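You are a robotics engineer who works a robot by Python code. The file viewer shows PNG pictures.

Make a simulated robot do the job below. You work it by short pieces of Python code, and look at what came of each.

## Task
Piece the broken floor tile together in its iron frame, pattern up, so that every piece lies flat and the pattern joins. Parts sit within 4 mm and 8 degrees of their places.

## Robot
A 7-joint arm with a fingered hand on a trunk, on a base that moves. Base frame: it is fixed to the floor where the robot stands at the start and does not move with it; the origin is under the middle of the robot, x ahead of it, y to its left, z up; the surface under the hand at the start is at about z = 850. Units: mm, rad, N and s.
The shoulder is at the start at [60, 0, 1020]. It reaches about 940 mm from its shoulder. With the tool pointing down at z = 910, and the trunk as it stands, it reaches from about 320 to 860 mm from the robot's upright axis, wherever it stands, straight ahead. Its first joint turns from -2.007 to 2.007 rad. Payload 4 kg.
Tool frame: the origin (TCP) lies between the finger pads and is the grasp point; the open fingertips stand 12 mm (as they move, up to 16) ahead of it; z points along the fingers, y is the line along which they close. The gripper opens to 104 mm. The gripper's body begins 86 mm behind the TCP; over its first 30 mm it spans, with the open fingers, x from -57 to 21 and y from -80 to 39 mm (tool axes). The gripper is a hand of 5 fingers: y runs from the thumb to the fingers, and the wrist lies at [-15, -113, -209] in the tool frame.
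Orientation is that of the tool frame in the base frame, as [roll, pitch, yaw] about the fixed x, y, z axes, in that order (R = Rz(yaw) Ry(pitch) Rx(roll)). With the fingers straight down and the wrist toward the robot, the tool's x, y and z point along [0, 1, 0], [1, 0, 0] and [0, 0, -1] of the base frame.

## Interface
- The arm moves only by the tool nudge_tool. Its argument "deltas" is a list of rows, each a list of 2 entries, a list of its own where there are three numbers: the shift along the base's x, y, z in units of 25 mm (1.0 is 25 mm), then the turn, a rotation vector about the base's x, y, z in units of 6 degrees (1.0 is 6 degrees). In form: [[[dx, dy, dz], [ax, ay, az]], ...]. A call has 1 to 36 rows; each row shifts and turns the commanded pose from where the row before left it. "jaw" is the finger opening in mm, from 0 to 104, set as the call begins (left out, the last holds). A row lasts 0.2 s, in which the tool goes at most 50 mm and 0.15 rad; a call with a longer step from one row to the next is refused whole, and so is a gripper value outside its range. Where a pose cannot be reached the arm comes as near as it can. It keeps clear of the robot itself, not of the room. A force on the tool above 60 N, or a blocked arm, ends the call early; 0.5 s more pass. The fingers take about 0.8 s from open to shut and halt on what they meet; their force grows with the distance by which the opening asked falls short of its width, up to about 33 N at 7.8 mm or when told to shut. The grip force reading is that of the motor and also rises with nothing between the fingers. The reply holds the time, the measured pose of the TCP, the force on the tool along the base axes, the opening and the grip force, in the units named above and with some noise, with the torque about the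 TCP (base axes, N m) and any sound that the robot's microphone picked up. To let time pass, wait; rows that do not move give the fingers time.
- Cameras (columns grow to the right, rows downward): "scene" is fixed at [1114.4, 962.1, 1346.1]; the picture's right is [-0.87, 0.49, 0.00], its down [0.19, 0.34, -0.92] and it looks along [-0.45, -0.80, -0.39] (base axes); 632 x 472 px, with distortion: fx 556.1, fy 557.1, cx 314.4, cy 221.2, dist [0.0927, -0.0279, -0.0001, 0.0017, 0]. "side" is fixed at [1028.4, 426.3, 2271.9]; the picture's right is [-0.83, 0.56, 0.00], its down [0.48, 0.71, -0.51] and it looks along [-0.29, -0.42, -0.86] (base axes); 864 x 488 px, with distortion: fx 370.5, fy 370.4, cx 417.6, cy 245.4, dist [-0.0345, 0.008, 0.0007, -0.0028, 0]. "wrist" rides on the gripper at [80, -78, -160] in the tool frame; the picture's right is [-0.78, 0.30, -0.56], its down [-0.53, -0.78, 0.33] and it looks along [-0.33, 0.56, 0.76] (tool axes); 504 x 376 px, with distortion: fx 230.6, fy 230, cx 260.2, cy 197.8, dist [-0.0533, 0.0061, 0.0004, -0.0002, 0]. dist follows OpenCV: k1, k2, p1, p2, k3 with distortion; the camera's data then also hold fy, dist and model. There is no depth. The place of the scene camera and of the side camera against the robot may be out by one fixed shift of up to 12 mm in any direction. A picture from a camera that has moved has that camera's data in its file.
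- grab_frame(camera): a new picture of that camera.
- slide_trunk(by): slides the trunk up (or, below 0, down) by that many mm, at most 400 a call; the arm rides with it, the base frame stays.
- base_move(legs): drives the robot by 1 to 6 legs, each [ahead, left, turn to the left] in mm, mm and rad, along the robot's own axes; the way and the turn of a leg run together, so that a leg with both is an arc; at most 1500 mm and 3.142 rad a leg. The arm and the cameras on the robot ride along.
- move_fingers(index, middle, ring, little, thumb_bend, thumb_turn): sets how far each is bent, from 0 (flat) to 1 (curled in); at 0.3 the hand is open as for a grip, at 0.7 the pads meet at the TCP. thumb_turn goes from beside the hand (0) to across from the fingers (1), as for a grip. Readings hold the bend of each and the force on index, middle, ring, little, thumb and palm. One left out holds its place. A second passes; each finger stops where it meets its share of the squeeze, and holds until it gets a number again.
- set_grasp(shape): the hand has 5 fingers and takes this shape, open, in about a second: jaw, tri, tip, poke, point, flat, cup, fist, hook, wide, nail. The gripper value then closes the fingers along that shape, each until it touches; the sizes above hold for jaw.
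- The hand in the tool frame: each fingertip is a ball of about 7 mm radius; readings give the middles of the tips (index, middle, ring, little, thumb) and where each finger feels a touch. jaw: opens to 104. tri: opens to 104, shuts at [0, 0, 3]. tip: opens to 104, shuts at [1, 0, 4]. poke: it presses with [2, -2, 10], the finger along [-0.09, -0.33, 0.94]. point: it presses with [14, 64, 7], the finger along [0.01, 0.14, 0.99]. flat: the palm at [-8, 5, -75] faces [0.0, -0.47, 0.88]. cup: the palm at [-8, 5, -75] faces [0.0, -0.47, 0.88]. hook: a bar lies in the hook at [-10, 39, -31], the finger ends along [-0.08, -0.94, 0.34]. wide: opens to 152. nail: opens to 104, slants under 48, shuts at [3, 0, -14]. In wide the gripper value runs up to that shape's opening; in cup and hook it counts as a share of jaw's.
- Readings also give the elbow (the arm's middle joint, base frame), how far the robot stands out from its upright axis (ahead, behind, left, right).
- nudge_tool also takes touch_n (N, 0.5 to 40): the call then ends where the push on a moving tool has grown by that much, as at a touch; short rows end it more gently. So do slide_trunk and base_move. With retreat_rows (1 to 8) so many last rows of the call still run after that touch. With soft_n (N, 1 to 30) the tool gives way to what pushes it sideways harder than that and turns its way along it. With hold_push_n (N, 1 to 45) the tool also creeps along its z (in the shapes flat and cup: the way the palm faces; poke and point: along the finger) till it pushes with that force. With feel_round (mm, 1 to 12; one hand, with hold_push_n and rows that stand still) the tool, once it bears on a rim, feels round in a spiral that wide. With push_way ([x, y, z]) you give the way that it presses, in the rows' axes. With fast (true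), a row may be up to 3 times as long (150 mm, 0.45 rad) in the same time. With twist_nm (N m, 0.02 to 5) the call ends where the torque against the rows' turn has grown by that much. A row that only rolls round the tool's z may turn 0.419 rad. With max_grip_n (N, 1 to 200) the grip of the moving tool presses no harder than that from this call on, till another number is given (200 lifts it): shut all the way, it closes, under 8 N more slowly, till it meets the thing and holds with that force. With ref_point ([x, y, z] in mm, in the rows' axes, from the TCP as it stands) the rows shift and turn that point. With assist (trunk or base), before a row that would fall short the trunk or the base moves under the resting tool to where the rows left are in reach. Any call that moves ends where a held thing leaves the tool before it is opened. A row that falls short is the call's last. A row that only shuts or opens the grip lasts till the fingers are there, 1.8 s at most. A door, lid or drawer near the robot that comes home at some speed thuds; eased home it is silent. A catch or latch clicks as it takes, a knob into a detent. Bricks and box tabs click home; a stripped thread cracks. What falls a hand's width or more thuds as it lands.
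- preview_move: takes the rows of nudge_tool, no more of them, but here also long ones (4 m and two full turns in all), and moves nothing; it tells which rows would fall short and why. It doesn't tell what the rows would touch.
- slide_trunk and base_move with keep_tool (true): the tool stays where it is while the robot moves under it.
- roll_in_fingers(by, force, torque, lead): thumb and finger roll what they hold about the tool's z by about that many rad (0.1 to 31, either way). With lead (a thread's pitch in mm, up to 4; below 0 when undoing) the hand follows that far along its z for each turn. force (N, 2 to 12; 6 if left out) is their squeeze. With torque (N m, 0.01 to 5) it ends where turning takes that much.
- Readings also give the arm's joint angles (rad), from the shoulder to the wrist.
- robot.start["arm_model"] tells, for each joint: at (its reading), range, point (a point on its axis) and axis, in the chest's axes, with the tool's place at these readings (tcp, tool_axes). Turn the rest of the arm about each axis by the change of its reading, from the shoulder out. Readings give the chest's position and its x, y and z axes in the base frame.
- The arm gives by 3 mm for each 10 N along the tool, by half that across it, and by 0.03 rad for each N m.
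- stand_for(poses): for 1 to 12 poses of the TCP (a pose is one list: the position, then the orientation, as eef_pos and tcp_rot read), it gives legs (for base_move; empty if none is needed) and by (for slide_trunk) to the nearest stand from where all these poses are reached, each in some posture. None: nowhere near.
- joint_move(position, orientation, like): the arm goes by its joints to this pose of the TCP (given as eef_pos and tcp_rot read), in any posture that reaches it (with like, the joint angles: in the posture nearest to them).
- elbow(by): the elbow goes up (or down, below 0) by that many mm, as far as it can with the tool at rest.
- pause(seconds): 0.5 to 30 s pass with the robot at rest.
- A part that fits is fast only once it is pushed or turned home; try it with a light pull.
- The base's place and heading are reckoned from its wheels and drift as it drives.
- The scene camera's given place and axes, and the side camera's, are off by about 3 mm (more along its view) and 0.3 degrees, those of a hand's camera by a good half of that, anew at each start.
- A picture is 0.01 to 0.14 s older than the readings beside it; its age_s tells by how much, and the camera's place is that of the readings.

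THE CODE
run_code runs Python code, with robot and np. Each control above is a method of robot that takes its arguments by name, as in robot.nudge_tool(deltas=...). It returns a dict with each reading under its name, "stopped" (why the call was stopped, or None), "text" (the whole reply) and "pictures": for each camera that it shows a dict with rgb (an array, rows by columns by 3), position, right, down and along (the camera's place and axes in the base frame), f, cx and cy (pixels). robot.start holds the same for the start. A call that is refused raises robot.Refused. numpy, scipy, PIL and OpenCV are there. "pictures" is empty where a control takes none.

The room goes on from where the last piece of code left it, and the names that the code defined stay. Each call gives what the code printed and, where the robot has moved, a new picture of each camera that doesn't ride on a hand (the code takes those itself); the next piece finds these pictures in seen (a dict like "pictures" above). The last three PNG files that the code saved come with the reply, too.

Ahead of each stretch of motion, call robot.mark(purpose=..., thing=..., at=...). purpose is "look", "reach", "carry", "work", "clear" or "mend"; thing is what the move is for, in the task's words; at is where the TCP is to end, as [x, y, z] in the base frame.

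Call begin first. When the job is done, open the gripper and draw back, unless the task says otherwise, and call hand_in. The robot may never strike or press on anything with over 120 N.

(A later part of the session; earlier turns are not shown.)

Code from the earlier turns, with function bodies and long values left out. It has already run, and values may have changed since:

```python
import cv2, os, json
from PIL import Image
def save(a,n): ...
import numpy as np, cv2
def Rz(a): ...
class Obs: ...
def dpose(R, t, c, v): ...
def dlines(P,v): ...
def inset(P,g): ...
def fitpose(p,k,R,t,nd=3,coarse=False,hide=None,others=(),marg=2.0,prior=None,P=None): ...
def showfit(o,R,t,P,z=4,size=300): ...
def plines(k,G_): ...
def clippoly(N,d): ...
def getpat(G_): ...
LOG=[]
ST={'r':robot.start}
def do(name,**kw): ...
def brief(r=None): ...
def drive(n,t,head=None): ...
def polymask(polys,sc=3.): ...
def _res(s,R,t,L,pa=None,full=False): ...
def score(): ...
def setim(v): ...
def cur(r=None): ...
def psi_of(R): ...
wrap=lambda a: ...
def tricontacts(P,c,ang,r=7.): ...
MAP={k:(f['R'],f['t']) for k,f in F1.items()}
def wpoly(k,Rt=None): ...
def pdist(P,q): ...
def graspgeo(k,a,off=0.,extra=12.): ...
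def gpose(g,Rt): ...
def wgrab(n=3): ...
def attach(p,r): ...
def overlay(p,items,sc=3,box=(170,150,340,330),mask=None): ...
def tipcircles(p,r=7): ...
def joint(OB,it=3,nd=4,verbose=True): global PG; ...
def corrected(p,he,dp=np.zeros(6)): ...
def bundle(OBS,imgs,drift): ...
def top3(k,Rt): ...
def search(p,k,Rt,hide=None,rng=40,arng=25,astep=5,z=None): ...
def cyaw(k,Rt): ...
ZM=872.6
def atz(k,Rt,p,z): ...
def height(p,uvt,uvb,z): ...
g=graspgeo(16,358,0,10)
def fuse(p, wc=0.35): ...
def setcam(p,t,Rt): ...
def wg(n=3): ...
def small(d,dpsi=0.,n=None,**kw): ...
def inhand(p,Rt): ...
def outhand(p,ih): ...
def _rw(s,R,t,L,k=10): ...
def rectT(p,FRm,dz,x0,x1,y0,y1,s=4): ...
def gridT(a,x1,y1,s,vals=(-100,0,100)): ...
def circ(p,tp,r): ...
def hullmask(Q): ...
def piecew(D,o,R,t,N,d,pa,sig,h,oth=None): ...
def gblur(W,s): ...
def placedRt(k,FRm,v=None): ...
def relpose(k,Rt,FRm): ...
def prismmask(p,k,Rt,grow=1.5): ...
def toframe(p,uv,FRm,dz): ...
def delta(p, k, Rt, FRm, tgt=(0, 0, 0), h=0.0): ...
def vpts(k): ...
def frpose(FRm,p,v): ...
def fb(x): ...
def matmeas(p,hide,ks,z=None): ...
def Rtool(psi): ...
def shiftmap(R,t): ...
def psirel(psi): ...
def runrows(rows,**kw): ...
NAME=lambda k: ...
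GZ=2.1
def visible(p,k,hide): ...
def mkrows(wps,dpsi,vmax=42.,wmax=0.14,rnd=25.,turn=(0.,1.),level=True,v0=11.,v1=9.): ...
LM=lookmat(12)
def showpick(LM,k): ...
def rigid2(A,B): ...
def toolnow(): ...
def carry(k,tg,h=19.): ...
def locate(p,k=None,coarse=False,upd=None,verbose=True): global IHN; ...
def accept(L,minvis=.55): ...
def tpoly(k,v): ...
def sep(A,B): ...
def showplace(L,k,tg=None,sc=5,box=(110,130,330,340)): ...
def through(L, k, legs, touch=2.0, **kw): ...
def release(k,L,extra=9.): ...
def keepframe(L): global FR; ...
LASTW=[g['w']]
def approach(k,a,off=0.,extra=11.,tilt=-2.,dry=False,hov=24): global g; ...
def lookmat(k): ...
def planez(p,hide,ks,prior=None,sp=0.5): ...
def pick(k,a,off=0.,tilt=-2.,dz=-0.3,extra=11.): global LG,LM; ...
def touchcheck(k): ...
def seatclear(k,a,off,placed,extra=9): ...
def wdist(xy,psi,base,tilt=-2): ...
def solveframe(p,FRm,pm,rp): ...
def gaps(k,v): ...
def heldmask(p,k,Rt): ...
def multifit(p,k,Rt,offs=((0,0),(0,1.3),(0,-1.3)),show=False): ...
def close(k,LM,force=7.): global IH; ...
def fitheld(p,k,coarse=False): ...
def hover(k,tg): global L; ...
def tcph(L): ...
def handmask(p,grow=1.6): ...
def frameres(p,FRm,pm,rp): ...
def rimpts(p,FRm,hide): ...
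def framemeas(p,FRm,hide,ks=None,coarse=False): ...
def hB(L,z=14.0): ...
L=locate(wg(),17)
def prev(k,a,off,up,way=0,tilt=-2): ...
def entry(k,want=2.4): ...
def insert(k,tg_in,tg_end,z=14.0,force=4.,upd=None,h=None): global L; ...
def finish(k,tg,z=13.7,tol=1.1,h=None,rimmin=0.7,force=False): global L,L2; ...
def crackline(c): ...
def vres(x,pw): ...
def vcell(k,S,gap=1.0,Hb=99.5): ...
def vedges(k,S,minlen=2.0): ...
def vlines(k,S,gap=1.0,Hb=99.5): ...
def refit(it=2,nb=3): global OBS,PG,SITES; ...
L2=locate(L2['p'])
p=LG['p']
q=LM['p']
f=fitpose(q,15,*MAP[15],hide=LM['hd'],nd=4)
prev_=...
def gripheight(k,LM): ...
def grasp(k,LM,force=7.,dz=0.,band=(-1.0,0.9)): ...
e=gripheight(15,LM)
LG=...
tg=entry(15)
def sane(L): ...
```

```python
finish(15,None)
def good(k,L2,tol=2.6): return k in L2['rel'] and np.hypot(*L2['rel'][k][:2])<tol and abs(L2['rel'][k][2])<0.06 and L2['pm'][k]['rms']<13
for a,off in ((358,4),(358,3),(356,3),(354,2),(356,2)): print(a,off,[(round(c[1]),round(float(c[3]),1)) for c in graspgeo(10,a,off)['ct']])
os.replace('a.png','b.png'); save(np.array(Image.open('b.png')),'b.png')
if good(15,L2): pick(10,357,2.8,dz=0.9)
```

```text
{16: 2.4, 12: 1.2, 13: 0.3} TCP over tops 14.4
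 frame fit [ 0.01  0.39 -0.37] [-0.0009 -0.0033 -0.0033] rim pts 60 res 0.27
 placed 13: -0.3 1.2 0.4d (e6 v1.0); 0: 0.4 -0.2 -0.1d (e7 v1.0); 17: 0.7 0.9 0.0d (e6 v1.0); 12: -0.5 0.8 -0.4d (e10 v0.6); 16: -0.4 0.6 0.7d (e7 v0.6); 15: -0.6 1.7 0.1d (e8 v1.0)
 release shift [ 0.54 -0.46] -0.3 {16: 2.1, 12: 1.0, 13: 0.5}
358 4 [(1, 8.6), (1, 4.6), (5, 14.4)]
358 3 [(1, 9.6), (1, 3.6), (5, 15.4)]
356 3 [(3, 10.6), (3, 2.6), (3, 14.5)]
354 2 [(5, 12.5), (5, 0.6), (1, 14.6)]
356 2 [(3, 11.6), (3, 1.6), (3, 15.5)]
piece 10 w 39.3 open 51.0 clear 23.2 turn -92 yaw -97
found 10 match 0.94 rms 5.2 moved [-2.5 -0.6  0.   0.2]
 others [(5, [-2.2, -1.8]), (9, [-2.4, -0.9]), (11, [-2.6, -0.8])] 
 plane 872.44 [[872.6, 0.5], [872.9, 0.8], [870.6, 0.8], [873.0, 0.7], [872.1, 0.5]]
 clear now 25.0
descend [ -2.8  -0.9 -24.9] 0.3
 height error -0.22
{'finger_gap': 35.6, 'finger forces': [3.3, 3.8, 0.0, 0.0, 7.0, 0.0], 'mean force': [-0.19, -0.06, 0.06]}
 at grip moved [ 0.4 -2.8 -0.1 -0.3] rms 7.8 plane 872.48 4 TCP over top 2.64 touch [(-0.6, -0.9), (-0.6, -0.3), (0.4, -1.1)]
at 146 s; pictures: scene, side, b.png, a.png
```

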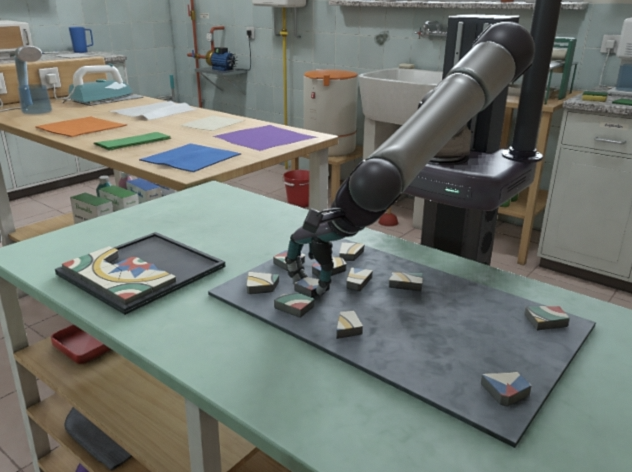

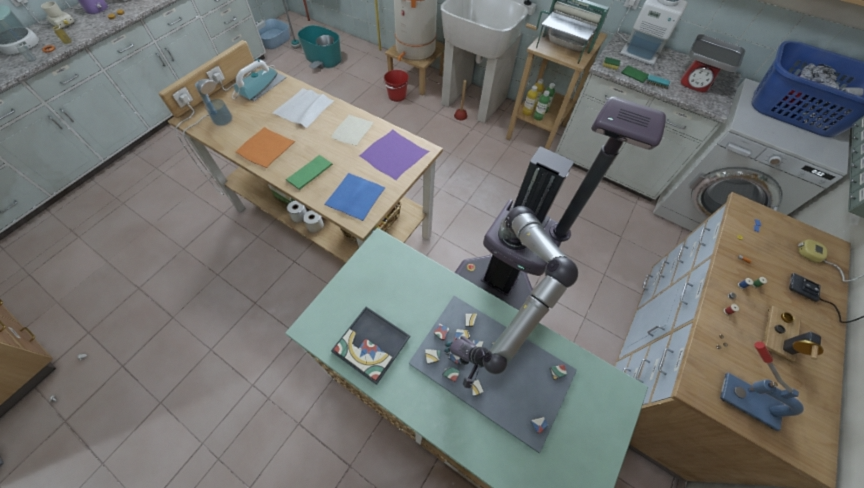

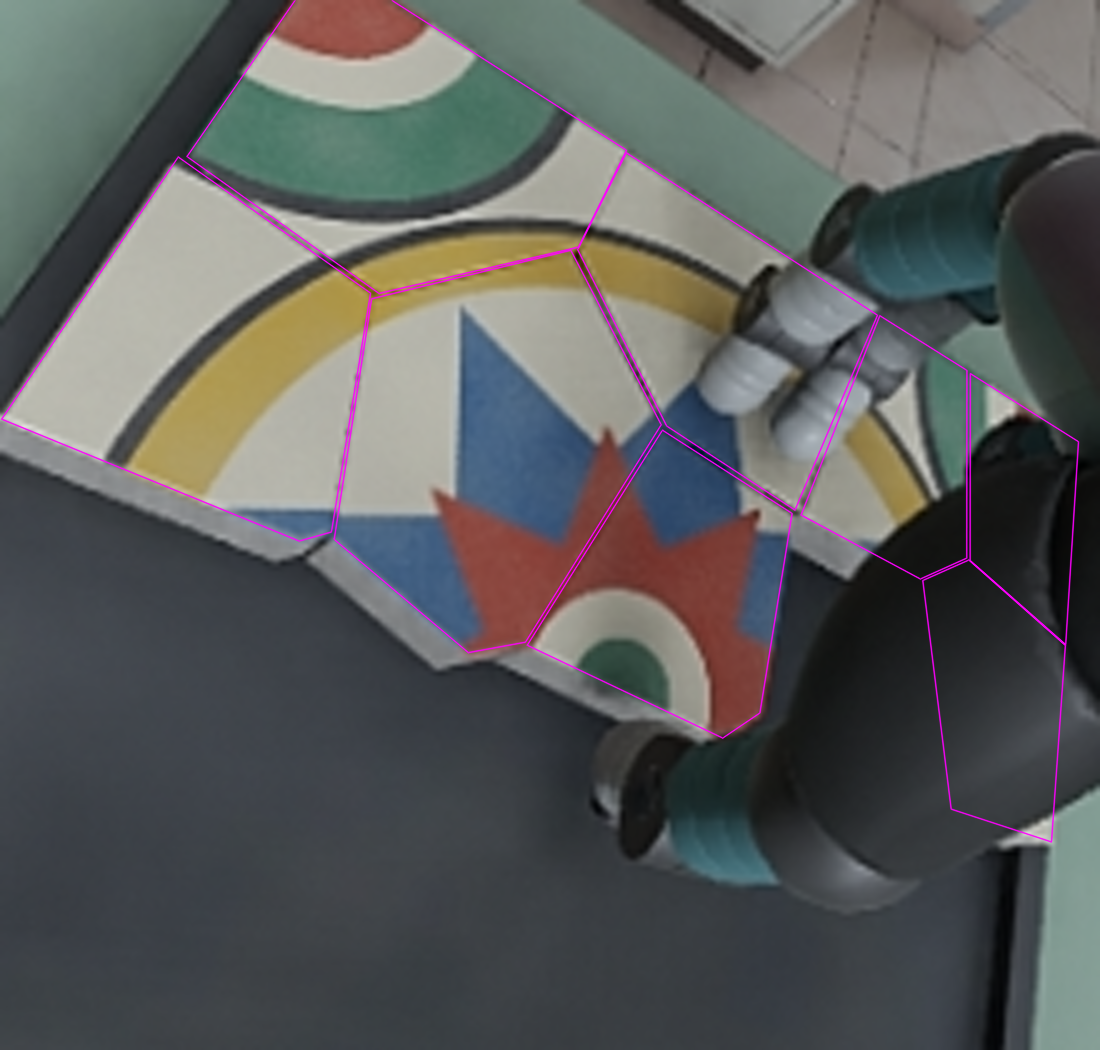

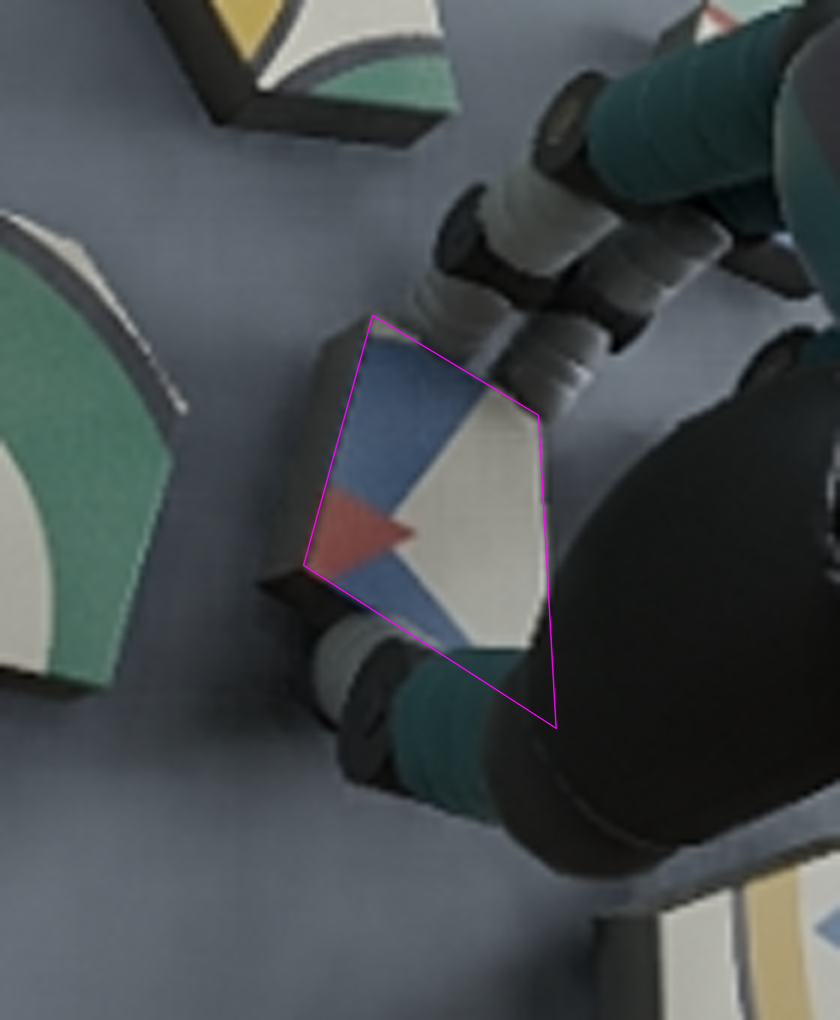

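```python
tg=entry(10,2.2); print(tg); hover(10,tg)
if sane(L): insert(10,tg,(0.0,1.0,0),z=14.3)
```

```text
(np.float64(-3.75), np.float64(0.25), 0.0)
carry turn 94 to yaw -3
{'eef_pos': [978.1, -55.6, 894.9], 'finger_gap': 32.7, 'finger forces': [3.7, 3.0, 0.1, 0.1, 6.8, 0.0], 'joint angles': [0.637, 1.18, 0.426, 0.766, -0.096, 0.616, -0.487]}
 in hand moved [ 0.96 -0.62  0.47] turned [-0.3  0.   0.2] rms 12.9
 frame fit [-0.15 -0.37  0.42] [-0.0026 -0.005  -0.0039] rim pts 43 res 0.33
 placed 13: -0.3 1.2 0.4d (e5 v1.0); 0: 0.4 -0.1 -0.1d (e7 v1.0); 17: 0.7 1.0 0.1d (e6 v1.0); 12: -0.5 0.6 -0.4d (e9 v1.0); 15: -0.7 1.7 0.2d (e6 v1.0); 7: -0.1 0.9 -0.2d (e9 v0.3); 16: -0.4 0.4 0.8d (e11 v0.2)
 held at [-3.62  1.14] -0.1 h 18.93
{16: 4.0, 12: 4.3, 1: 3.0, 15: 1.3} {16: 4.1, 12: 4.5, 1: 2.2, 15: 2.2} TCP over tops 22.1
{'eef_pos': [980.5, -52.0, 886.3], 'finger_gap': 35.9, 'contact_force': [0.6, -0.6, -1.0], 'finger forces': [2.0, 2.3, 0.0, 0.0, 4.3, 0.1], 'touch': [[9.2, 17.7, 4.1], [-9.7, 18.1, 4.1], None, None, [-0.1, -22.2, 3.1]]}
 in hand moved [ 0.56 -0.64  0.35] turned [-0.2  0.1 -0.2] rms 12.3
 frame fit [-0.28  0.7  -0.06] [-0.0032 -0.006  -0.0057] rim pts 41 res 0.3
 placed 13: -0.3 1.2 0.5d (e5 v1.0); 17: 0.7 1.0 0.1d (e6 v1.0); 0: 0.4 -0.1 -0.2d (e7 v1.0); 12: -0.5 0.4 -0.6d (e9 v1.0); 15: -0.6 1.8 0.2d (e6 v0.9); 7: -0.3 0.8 0.3d (e6 v0.4)
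 held at [-0.94  2.01] 0.26 h 11.72
{16: 1.4, 12: 1.8, 1: 3.0, 15: 0.7} TCP over tops 14.7
at 152 s; pictures: scene, side, a.png
```

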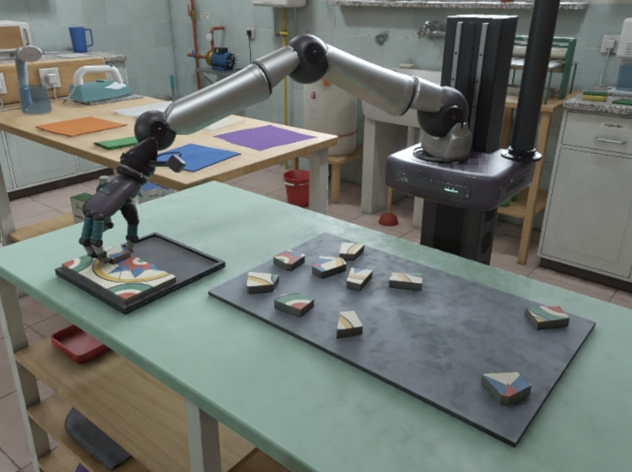

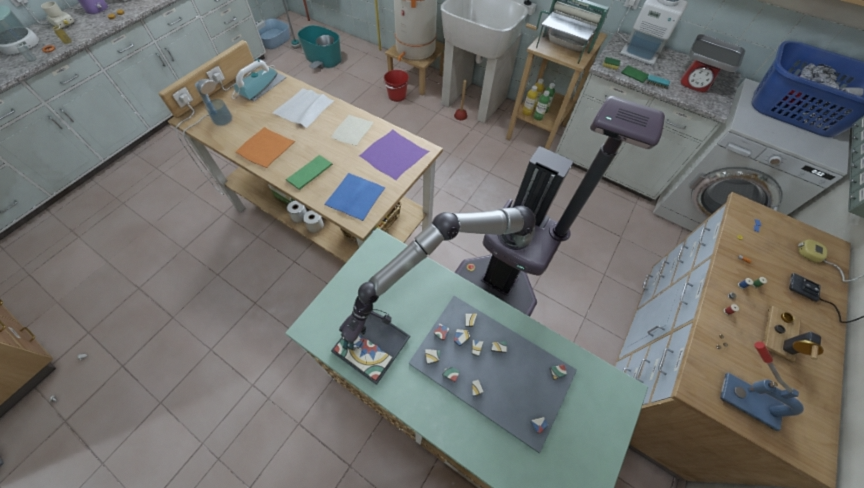

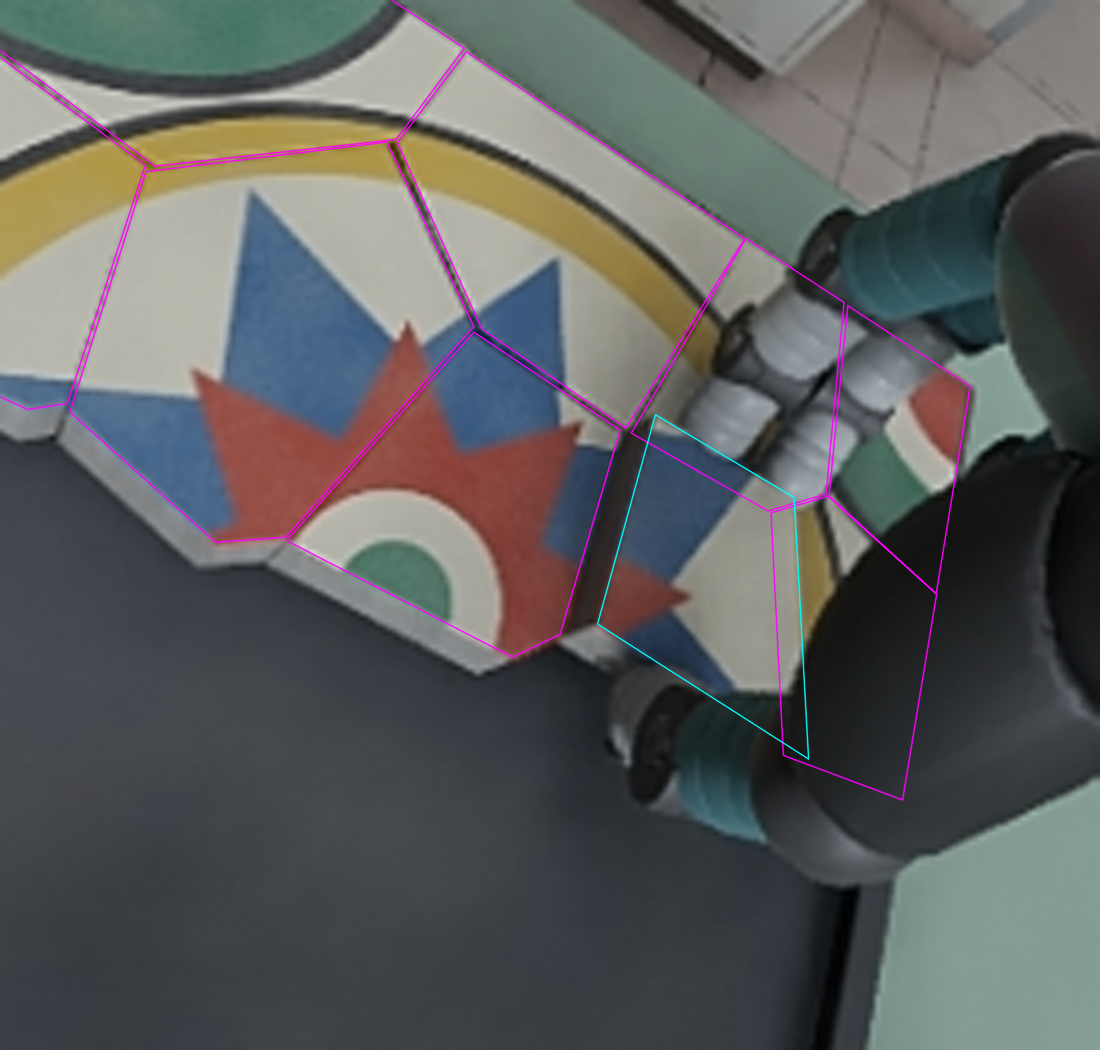

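```python
finish(10,None); os.replace('a.png','b.png'); save(np.array(Image.open('b.png')),'b.png')
if good(10,L2): pick(14,258,0,tilt=0,dz=0.2)
```

```text
{16: 1.4, 12: 1.8, 1: 3.0, 15: 0.7} TCP over tops 14.7
 frame fit [-0.2  -0.21  0.15] [-0.0014 -0.0069 -0.0035] rim pts 41 res 0.23
 placed 13: -0.3 1.3 0.4d (e5 v1.0); 17: 0.7 1.0 0.1d (e6 v1.0); 0: 0.5 -0.0 -0.1d (e7 v1.0); 12: -0.4 0.4 -0.6d (e9 v1.0); 15: -0.7 1.8 0.2d (e7 v1.0); 7: -0.2 0.9 0.2d (e7 v0.5); 16: -0.5 0.8 0.6d (e14 v0.3); 1: 0.2 0.3 0.4d (e9 v0.2); 10: -0.9 2.0 1.3d (e8 v0.9)
 release shift [ 0.03 -0.  ] 1.0 {16: 1.4, 12: 2.1, 1: 2.6, 15: 0.4}
piece 14 w 32.2 open 46.5 clear 43.2 turn -46 yaw -49
found 14 match 0.94 rms 5.8 moved [ 2.2 -0.5  0.  -0.2]
 others [(5, [1.7, -0.2])] 
 plane 872.28 [[872.6, 0.5], [872.3, 0.7], [871.3, 0.7]]
 clear now 41.7
descend [  0.9  -0.1 -23.9] -0.2
 height error -0.47
{'finger_gap': 25.5, 'finger forces': [3.8, 3.1, 0.1, 0.1, 6.9, 0.0], 'mean force': [0.11, 0.12, 0.31]}
 at grip moved [-0.   1.  -0.2 -0.7] rms 8.4 plane 872.44 1 TCP over top 1.86 touch [(-1.1, -2.5), (-1.2, -2.5), (0.6, -1.2)]
at 161 s; pictures: scene, side, b.png, a.png
```

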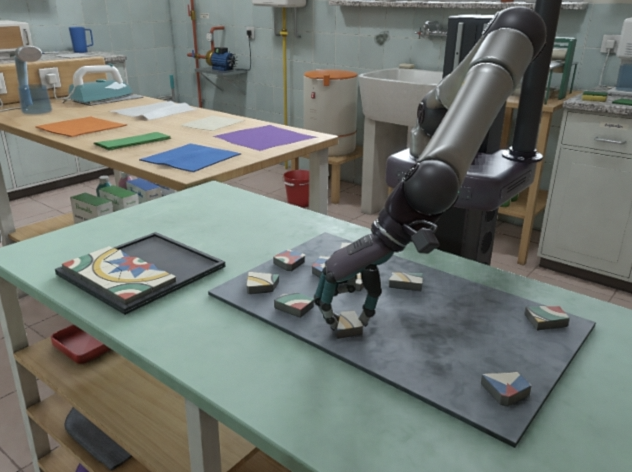

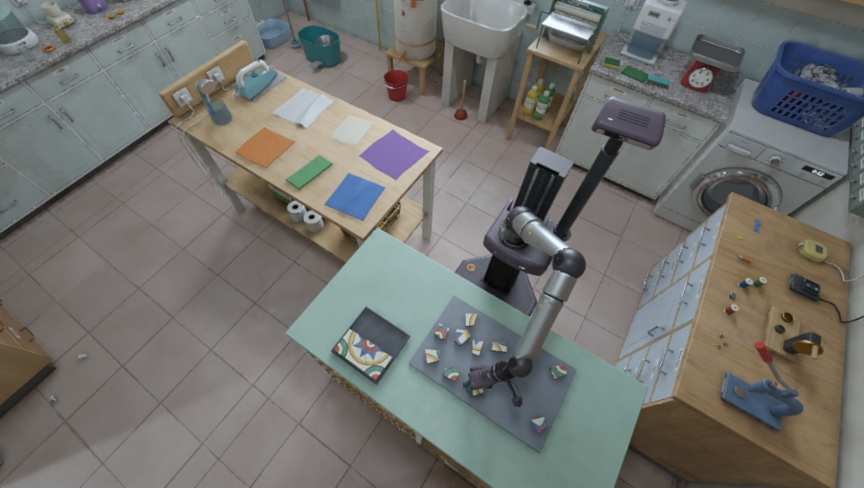

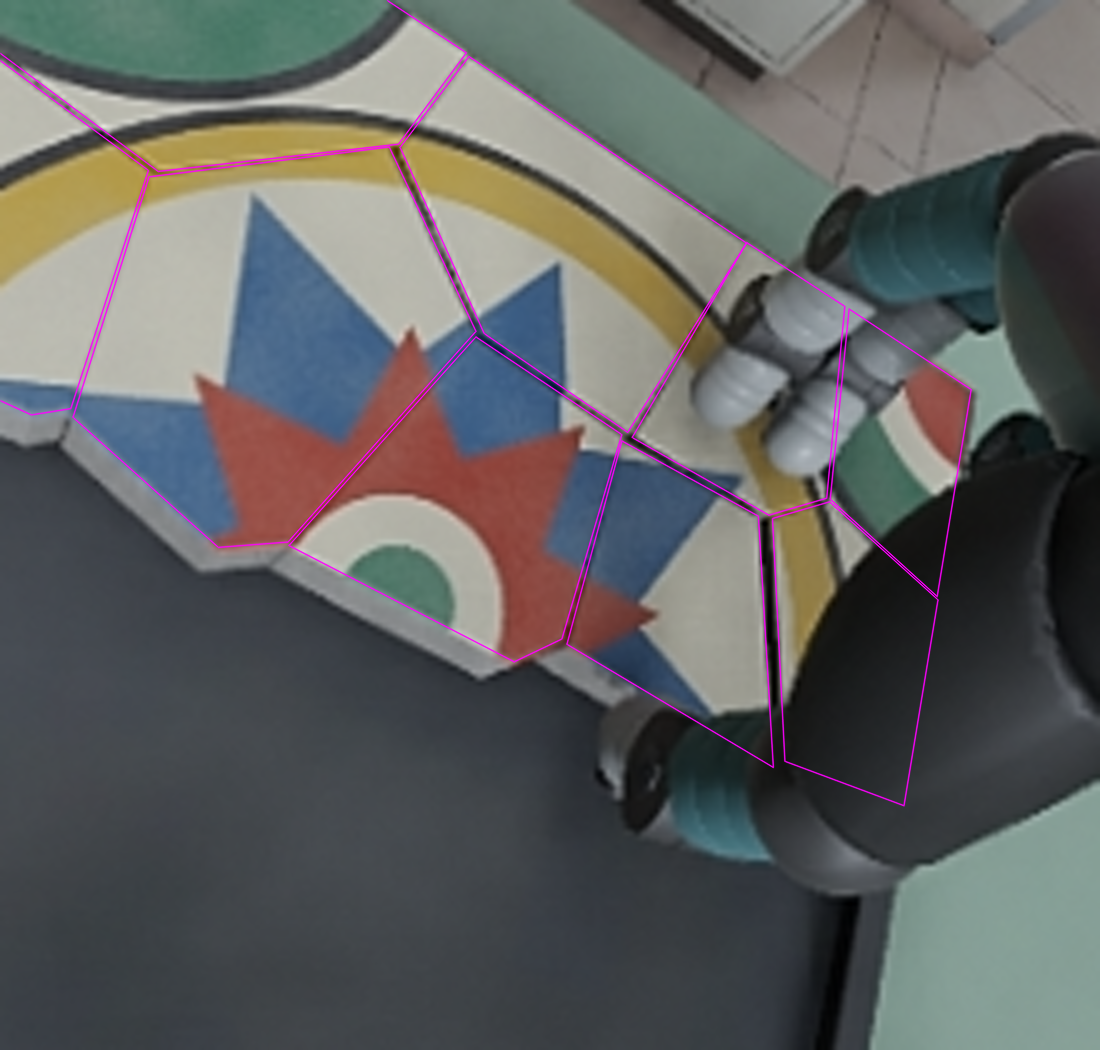

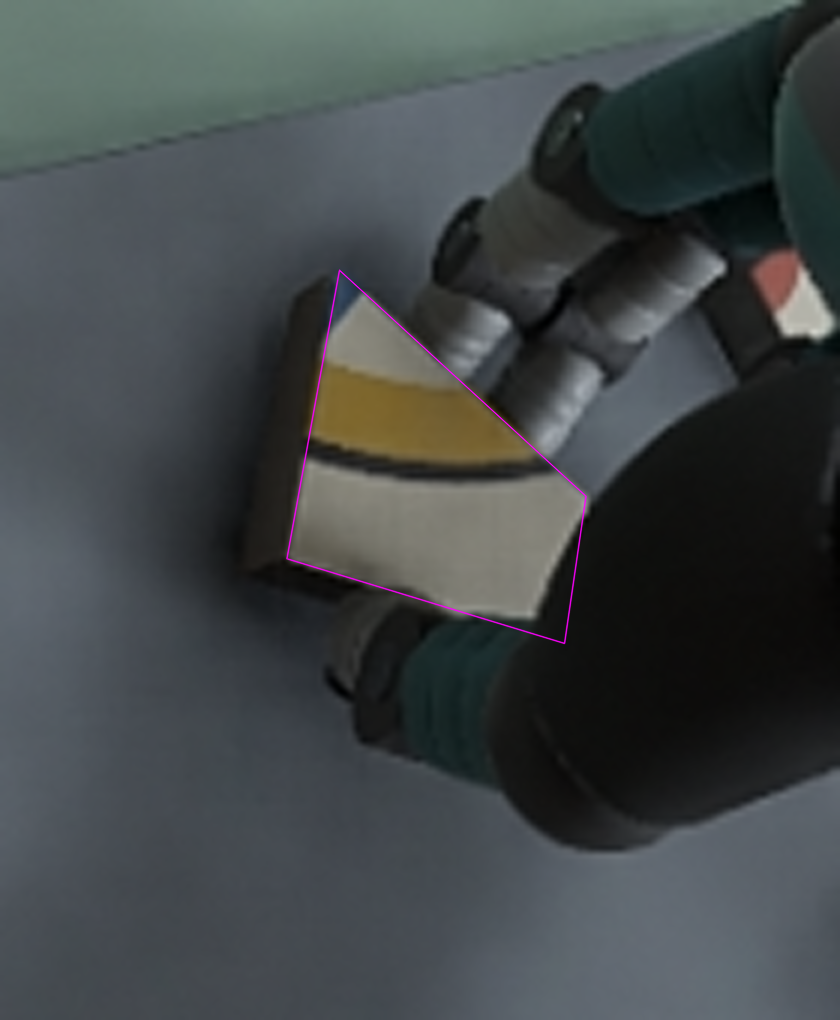

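```python
tg=(-1.8,-0.6,0); hover(14,tg)
if sane(L): insert(14,tg,(0.0,-0.1,0),h=2.2,force=7)
```

```text
carry turn -53 to yaw -102
{'eef_pos': [890.2, 46.3, 892.1], 'finger_gap': 26.6, 'finger forces': [3.5, 3.5, 0.0, 0.1, 7.0, 0.0], 'joint angles': [-0.147, 1.272, -0.733, 0.677, 0.051, 1.339, 1.625]}
 in hand moved [0.06 0.07 0.03] turned [ 0.6 -0.4 -0.7] rms 6.9
 frame fit [-1.21 -0.42  0.24] [ 0.0039  0.0007 -0.0038] rim pts 120 res 0.49
 placed 0: 0.3 -0.2 -0.1d (e6 v1.0); 12: -0.4 0.4 -0.6d (e10 v1.0); 13: -0.3 1.4 0.3d (e5 v1.0); 17: 0.7 0.9 0.0d (e5 v1.0); 16: -0.3 0.8 0.4d (e9 v1.0); 15: -0.7 1.9 0.2d (e8 v1.0); 7: -0.1 0.7 0.5d (e8 v1.0); 10: -1.0 2.1 1.1d (e8 v1.0); 1: 0.4 0.2 0.4d (e9 v1.0)
 held at [-0.5  -1.22] 0.32 h 18.09
{17: 2.1, 13: 5.0, 'left': 2.6} {17: 3.5, 13: 6.5, 'left': 2.1} TCP over tops 20.0
{'eef_pos': [888.7, 46.4, 876.3], 'finger_gap': 26.2, 'contact_force': [-0.5, -0.6, 0.0], 'finger forces': [3.3, 3.3, 0.0, 0.0, 6.4, 0.0], 'touch': [[8.7, 16.5, 4.0], [-7.6, 13.0, 3.7], None, None, [0.2, -16.4, 2.5]]}
 in hand moved [-0.14 -0.23  0.05] turned [ 0.6 -0.5 -1.4] rms 6.8
 frame fit [-0.7  -0.47 -0.27] [ 0.0034  0.0015 -0.0024] rim pts 117 res 0.57
 placed 0: 0.3 -0.2 -0.0d (e6 v1.0); 12: -0.4 0.4 -0.5d (e9 v1.0); 13: -0.3 1.4 0.3d (e5 v1.0); 17: 0.7 0.9 0.1d (e5 v0.9); 16: -0.3 0.8 0.4d (e8 v1.0); 15: -0.8 1.9 0.2d (e6 v1.0); 7: -0.1 0.6 0.6d (e8 v1.0); 10: -1.0 2.1 1.3d (e8 v1.0); 1: 0.4 0.1 0.5d (e10 v1.0)
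 held at [-2.3   0.23] 1.11 h 2.64
{17: 3.5, 13: 6.9, 'left': 0.9} TCP over tops 4.6
at 166 s; pictures: scene, side, a.png
```

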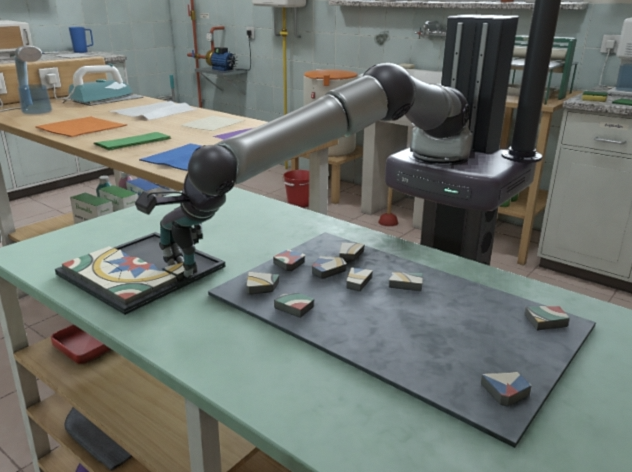

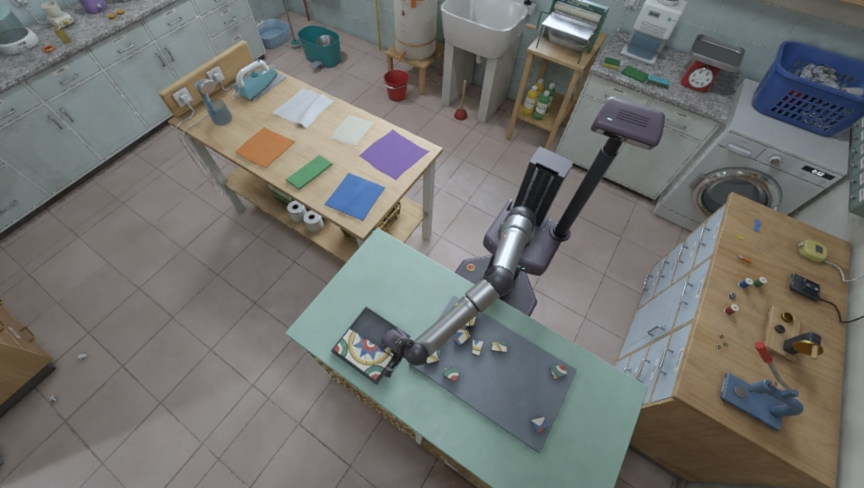

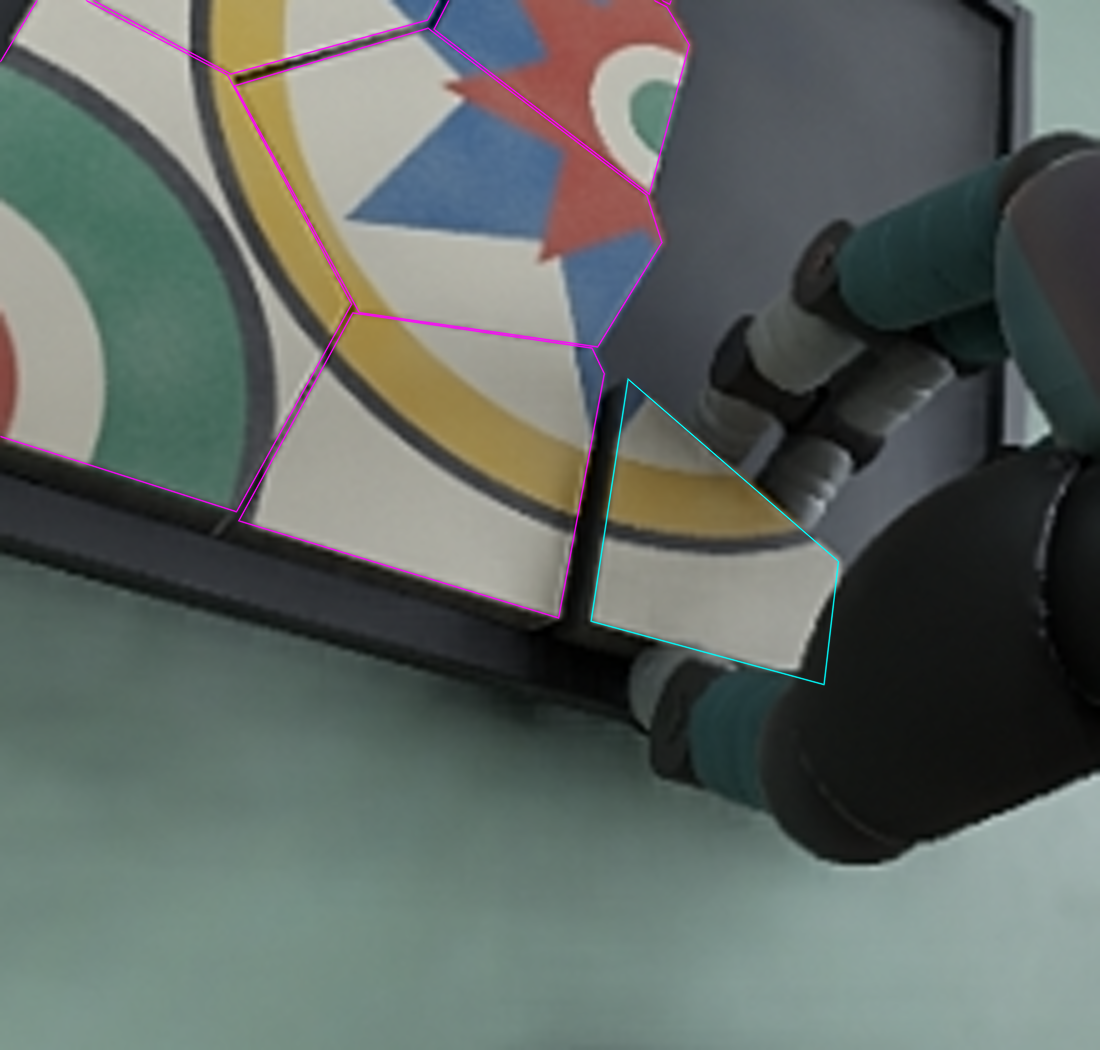

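```python
r_=finish(14,(0.2,-0.1,0),h=0.3)
print(r_ if not isinstance(r_,dict) else list(r_.keys()))
```

```text
STOPPED nudge_tool stopped in row 2: the force on the tool changed by as much as was asked; the commanded pose now lies on the row's line, as far along as the tool got
{'eef_pos': [889.2, 46.8, 876.2], 'finger_gap': 26.2, 'contact_force': [-0.1, 0.3, 0.7], 'finger forces': [3.5, 3.1, 0.0, 0.0, 7.3, 0.0], 'touch': [[8.4, 16.1, 3.4], [-8.1, 12.4, 4.0], None, None, [1.1, -17.6, 4.6]]}
 in hand moved [ 0.17 -0.28  0.15] turned [ 0.5 -0.4 -0.8] rms 6.7
 frame fit [-0.41 -0.45 -0.03] [ 0.002   0.0009 -0.0015] rim pts 118 res 0.37
 placed 0: 0.3 -0.2 -0.0d (e6 v1.0); 12: -0.4 0.4 -0.5d (e9 v1.0); 13: -0.3 1.4 0.3d (e5 v1.0); 17: 0.7 0.9 0.1d (e5 v0.9); 16: -0.3 0.8 0.3d (e9 v1.0); 15: -0.8 1.9 0.2d (e6 v1.0); 7: -0.1 0.5 0.5d (e7 v1.0); 10: -1.1 2.1 1.2d (e7 v1.0); 1: 0.4 0.1 0.4d (e10 v1.0)
 held at [-1.44  0.26] -0.38 h 2.09
{17: 3.0, 13: 6.6, 'left': 1.1} TCP over tops 4.1
NOT RELEASED
None
at 167 s; pictures: scene, side, a.png
```

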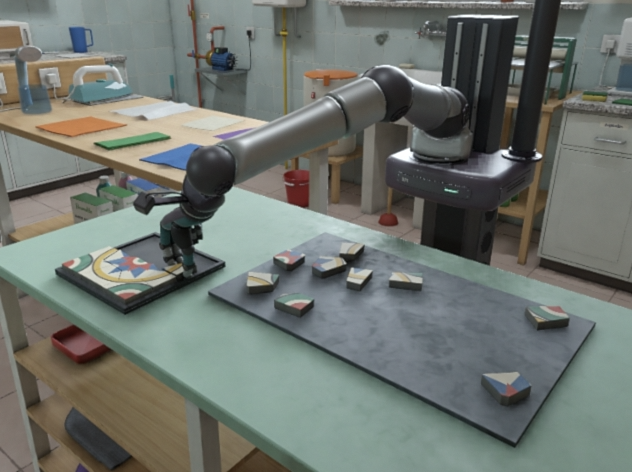

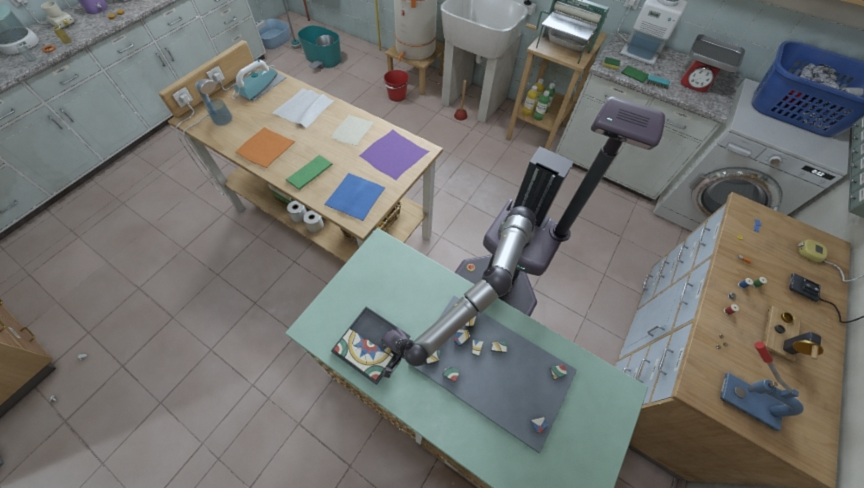

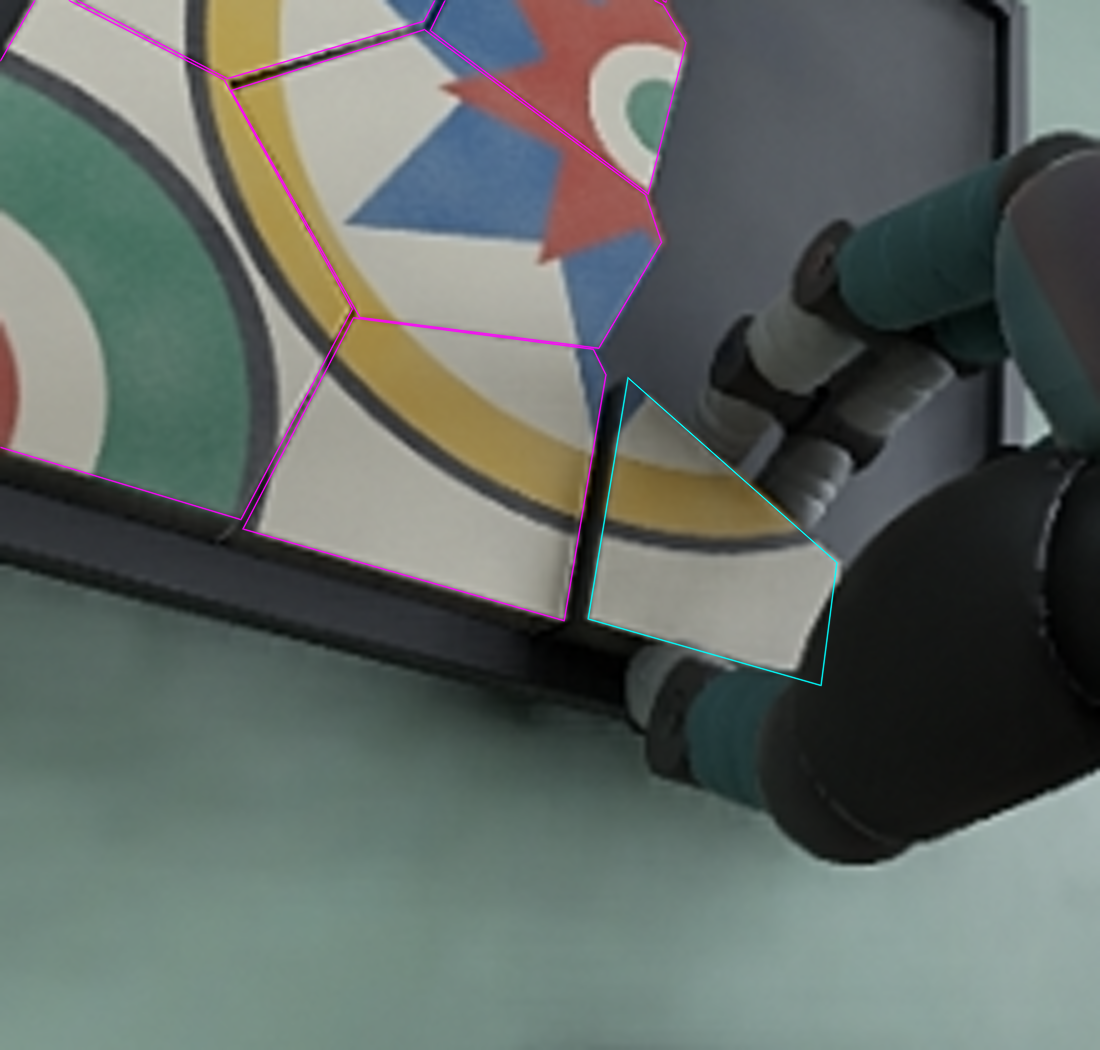

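```python
import inspect
robot.mark(purpose='carry',thing=NAME(14),at=(np.array(ST['r']['eef_pos'])+[1.5,0,0]).tolist())
finish(14,(0.2,0.0,0),h=2.5)
```

```text
{'eef_pos': [890.5, 47.9, 876.0], 'finger_gap': 26.2, 'contact_force': [-1.1, -0.6, 0.8], 'finger forces': [3.5, 3.0, 0.1, 0.0, 7.5, 0.1], 'touch': [[8.9, 16.2, 3.8], [-8.0, 12.8, 3.8], None, None, [0.8, -18.0, 4.4]]}
 in hand moved [ 0.21 -0.3   0.19] turned [ 0.5 -0.4 -0.5] rms 7.4
 frame fit [-0.78  0.58 -0.31] [ 0.0029  0.0006 -0.0024] rim pts 116 res 0.41
 placed 0: 0.3 -0.2 -0.1d (e6 v1.0); 12: -0.4 0.4 -0.6d (e10 v1.0); 13: -0.4 1.4 0.3d (e6 v1.0); 17: 0.7 0.9 0.1d (e5 v0.9); 16: -0.3 0.8 0.4d (e8 v1.0); 15: -0.8 1.9 0.3d (e7 v1.0); 7: -0.2 0.6 0.6d (e8 v1.0); 10: -1.1 2.1 1.2d (e7 v1.0); 1: 0.3 0.1 0.4d (e9 v1.0)
 held at [ 0.62 -0.98] -0.29 h 2.19
{17: 1.0, 13: 4.2, 'left': 2.4} TCP over tops 4.2
 frame fit [-0.62  0.61 -0.46] [ 0.0014  0.0015 -0.0026] rim pts 115 res 0.62
 placed 0: 0.4 -0.2 -0.1d (e5 v1.0); 12: -0.4 0.4 -0.6d (e9 v1.0); 13: -0.4 1.4 0.3d (e6 v1.0); 17: 0.7 0.9 0.0d (e6 v1.0); 16: -0.4 0.8 0.4d (e8 v1.0); 15: -0.8 1.9 0.1d (e6 v1.0); 7: -0.2 0.7 0.6d (e7 v1.0); 10: -1.1 2.2 1.3d (e8 v1.0); 1: 0.2 0.1 0.3d (e8 v1.0); 14: 0.9 -1.2 0.5d (e6 v1.0)
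 release shift [ 0.31 -0.23] 0.8 {17: 0.6, 13: 3.6, 'left': 2.5}
at 170 s; pictures: scene, side, a.png
```

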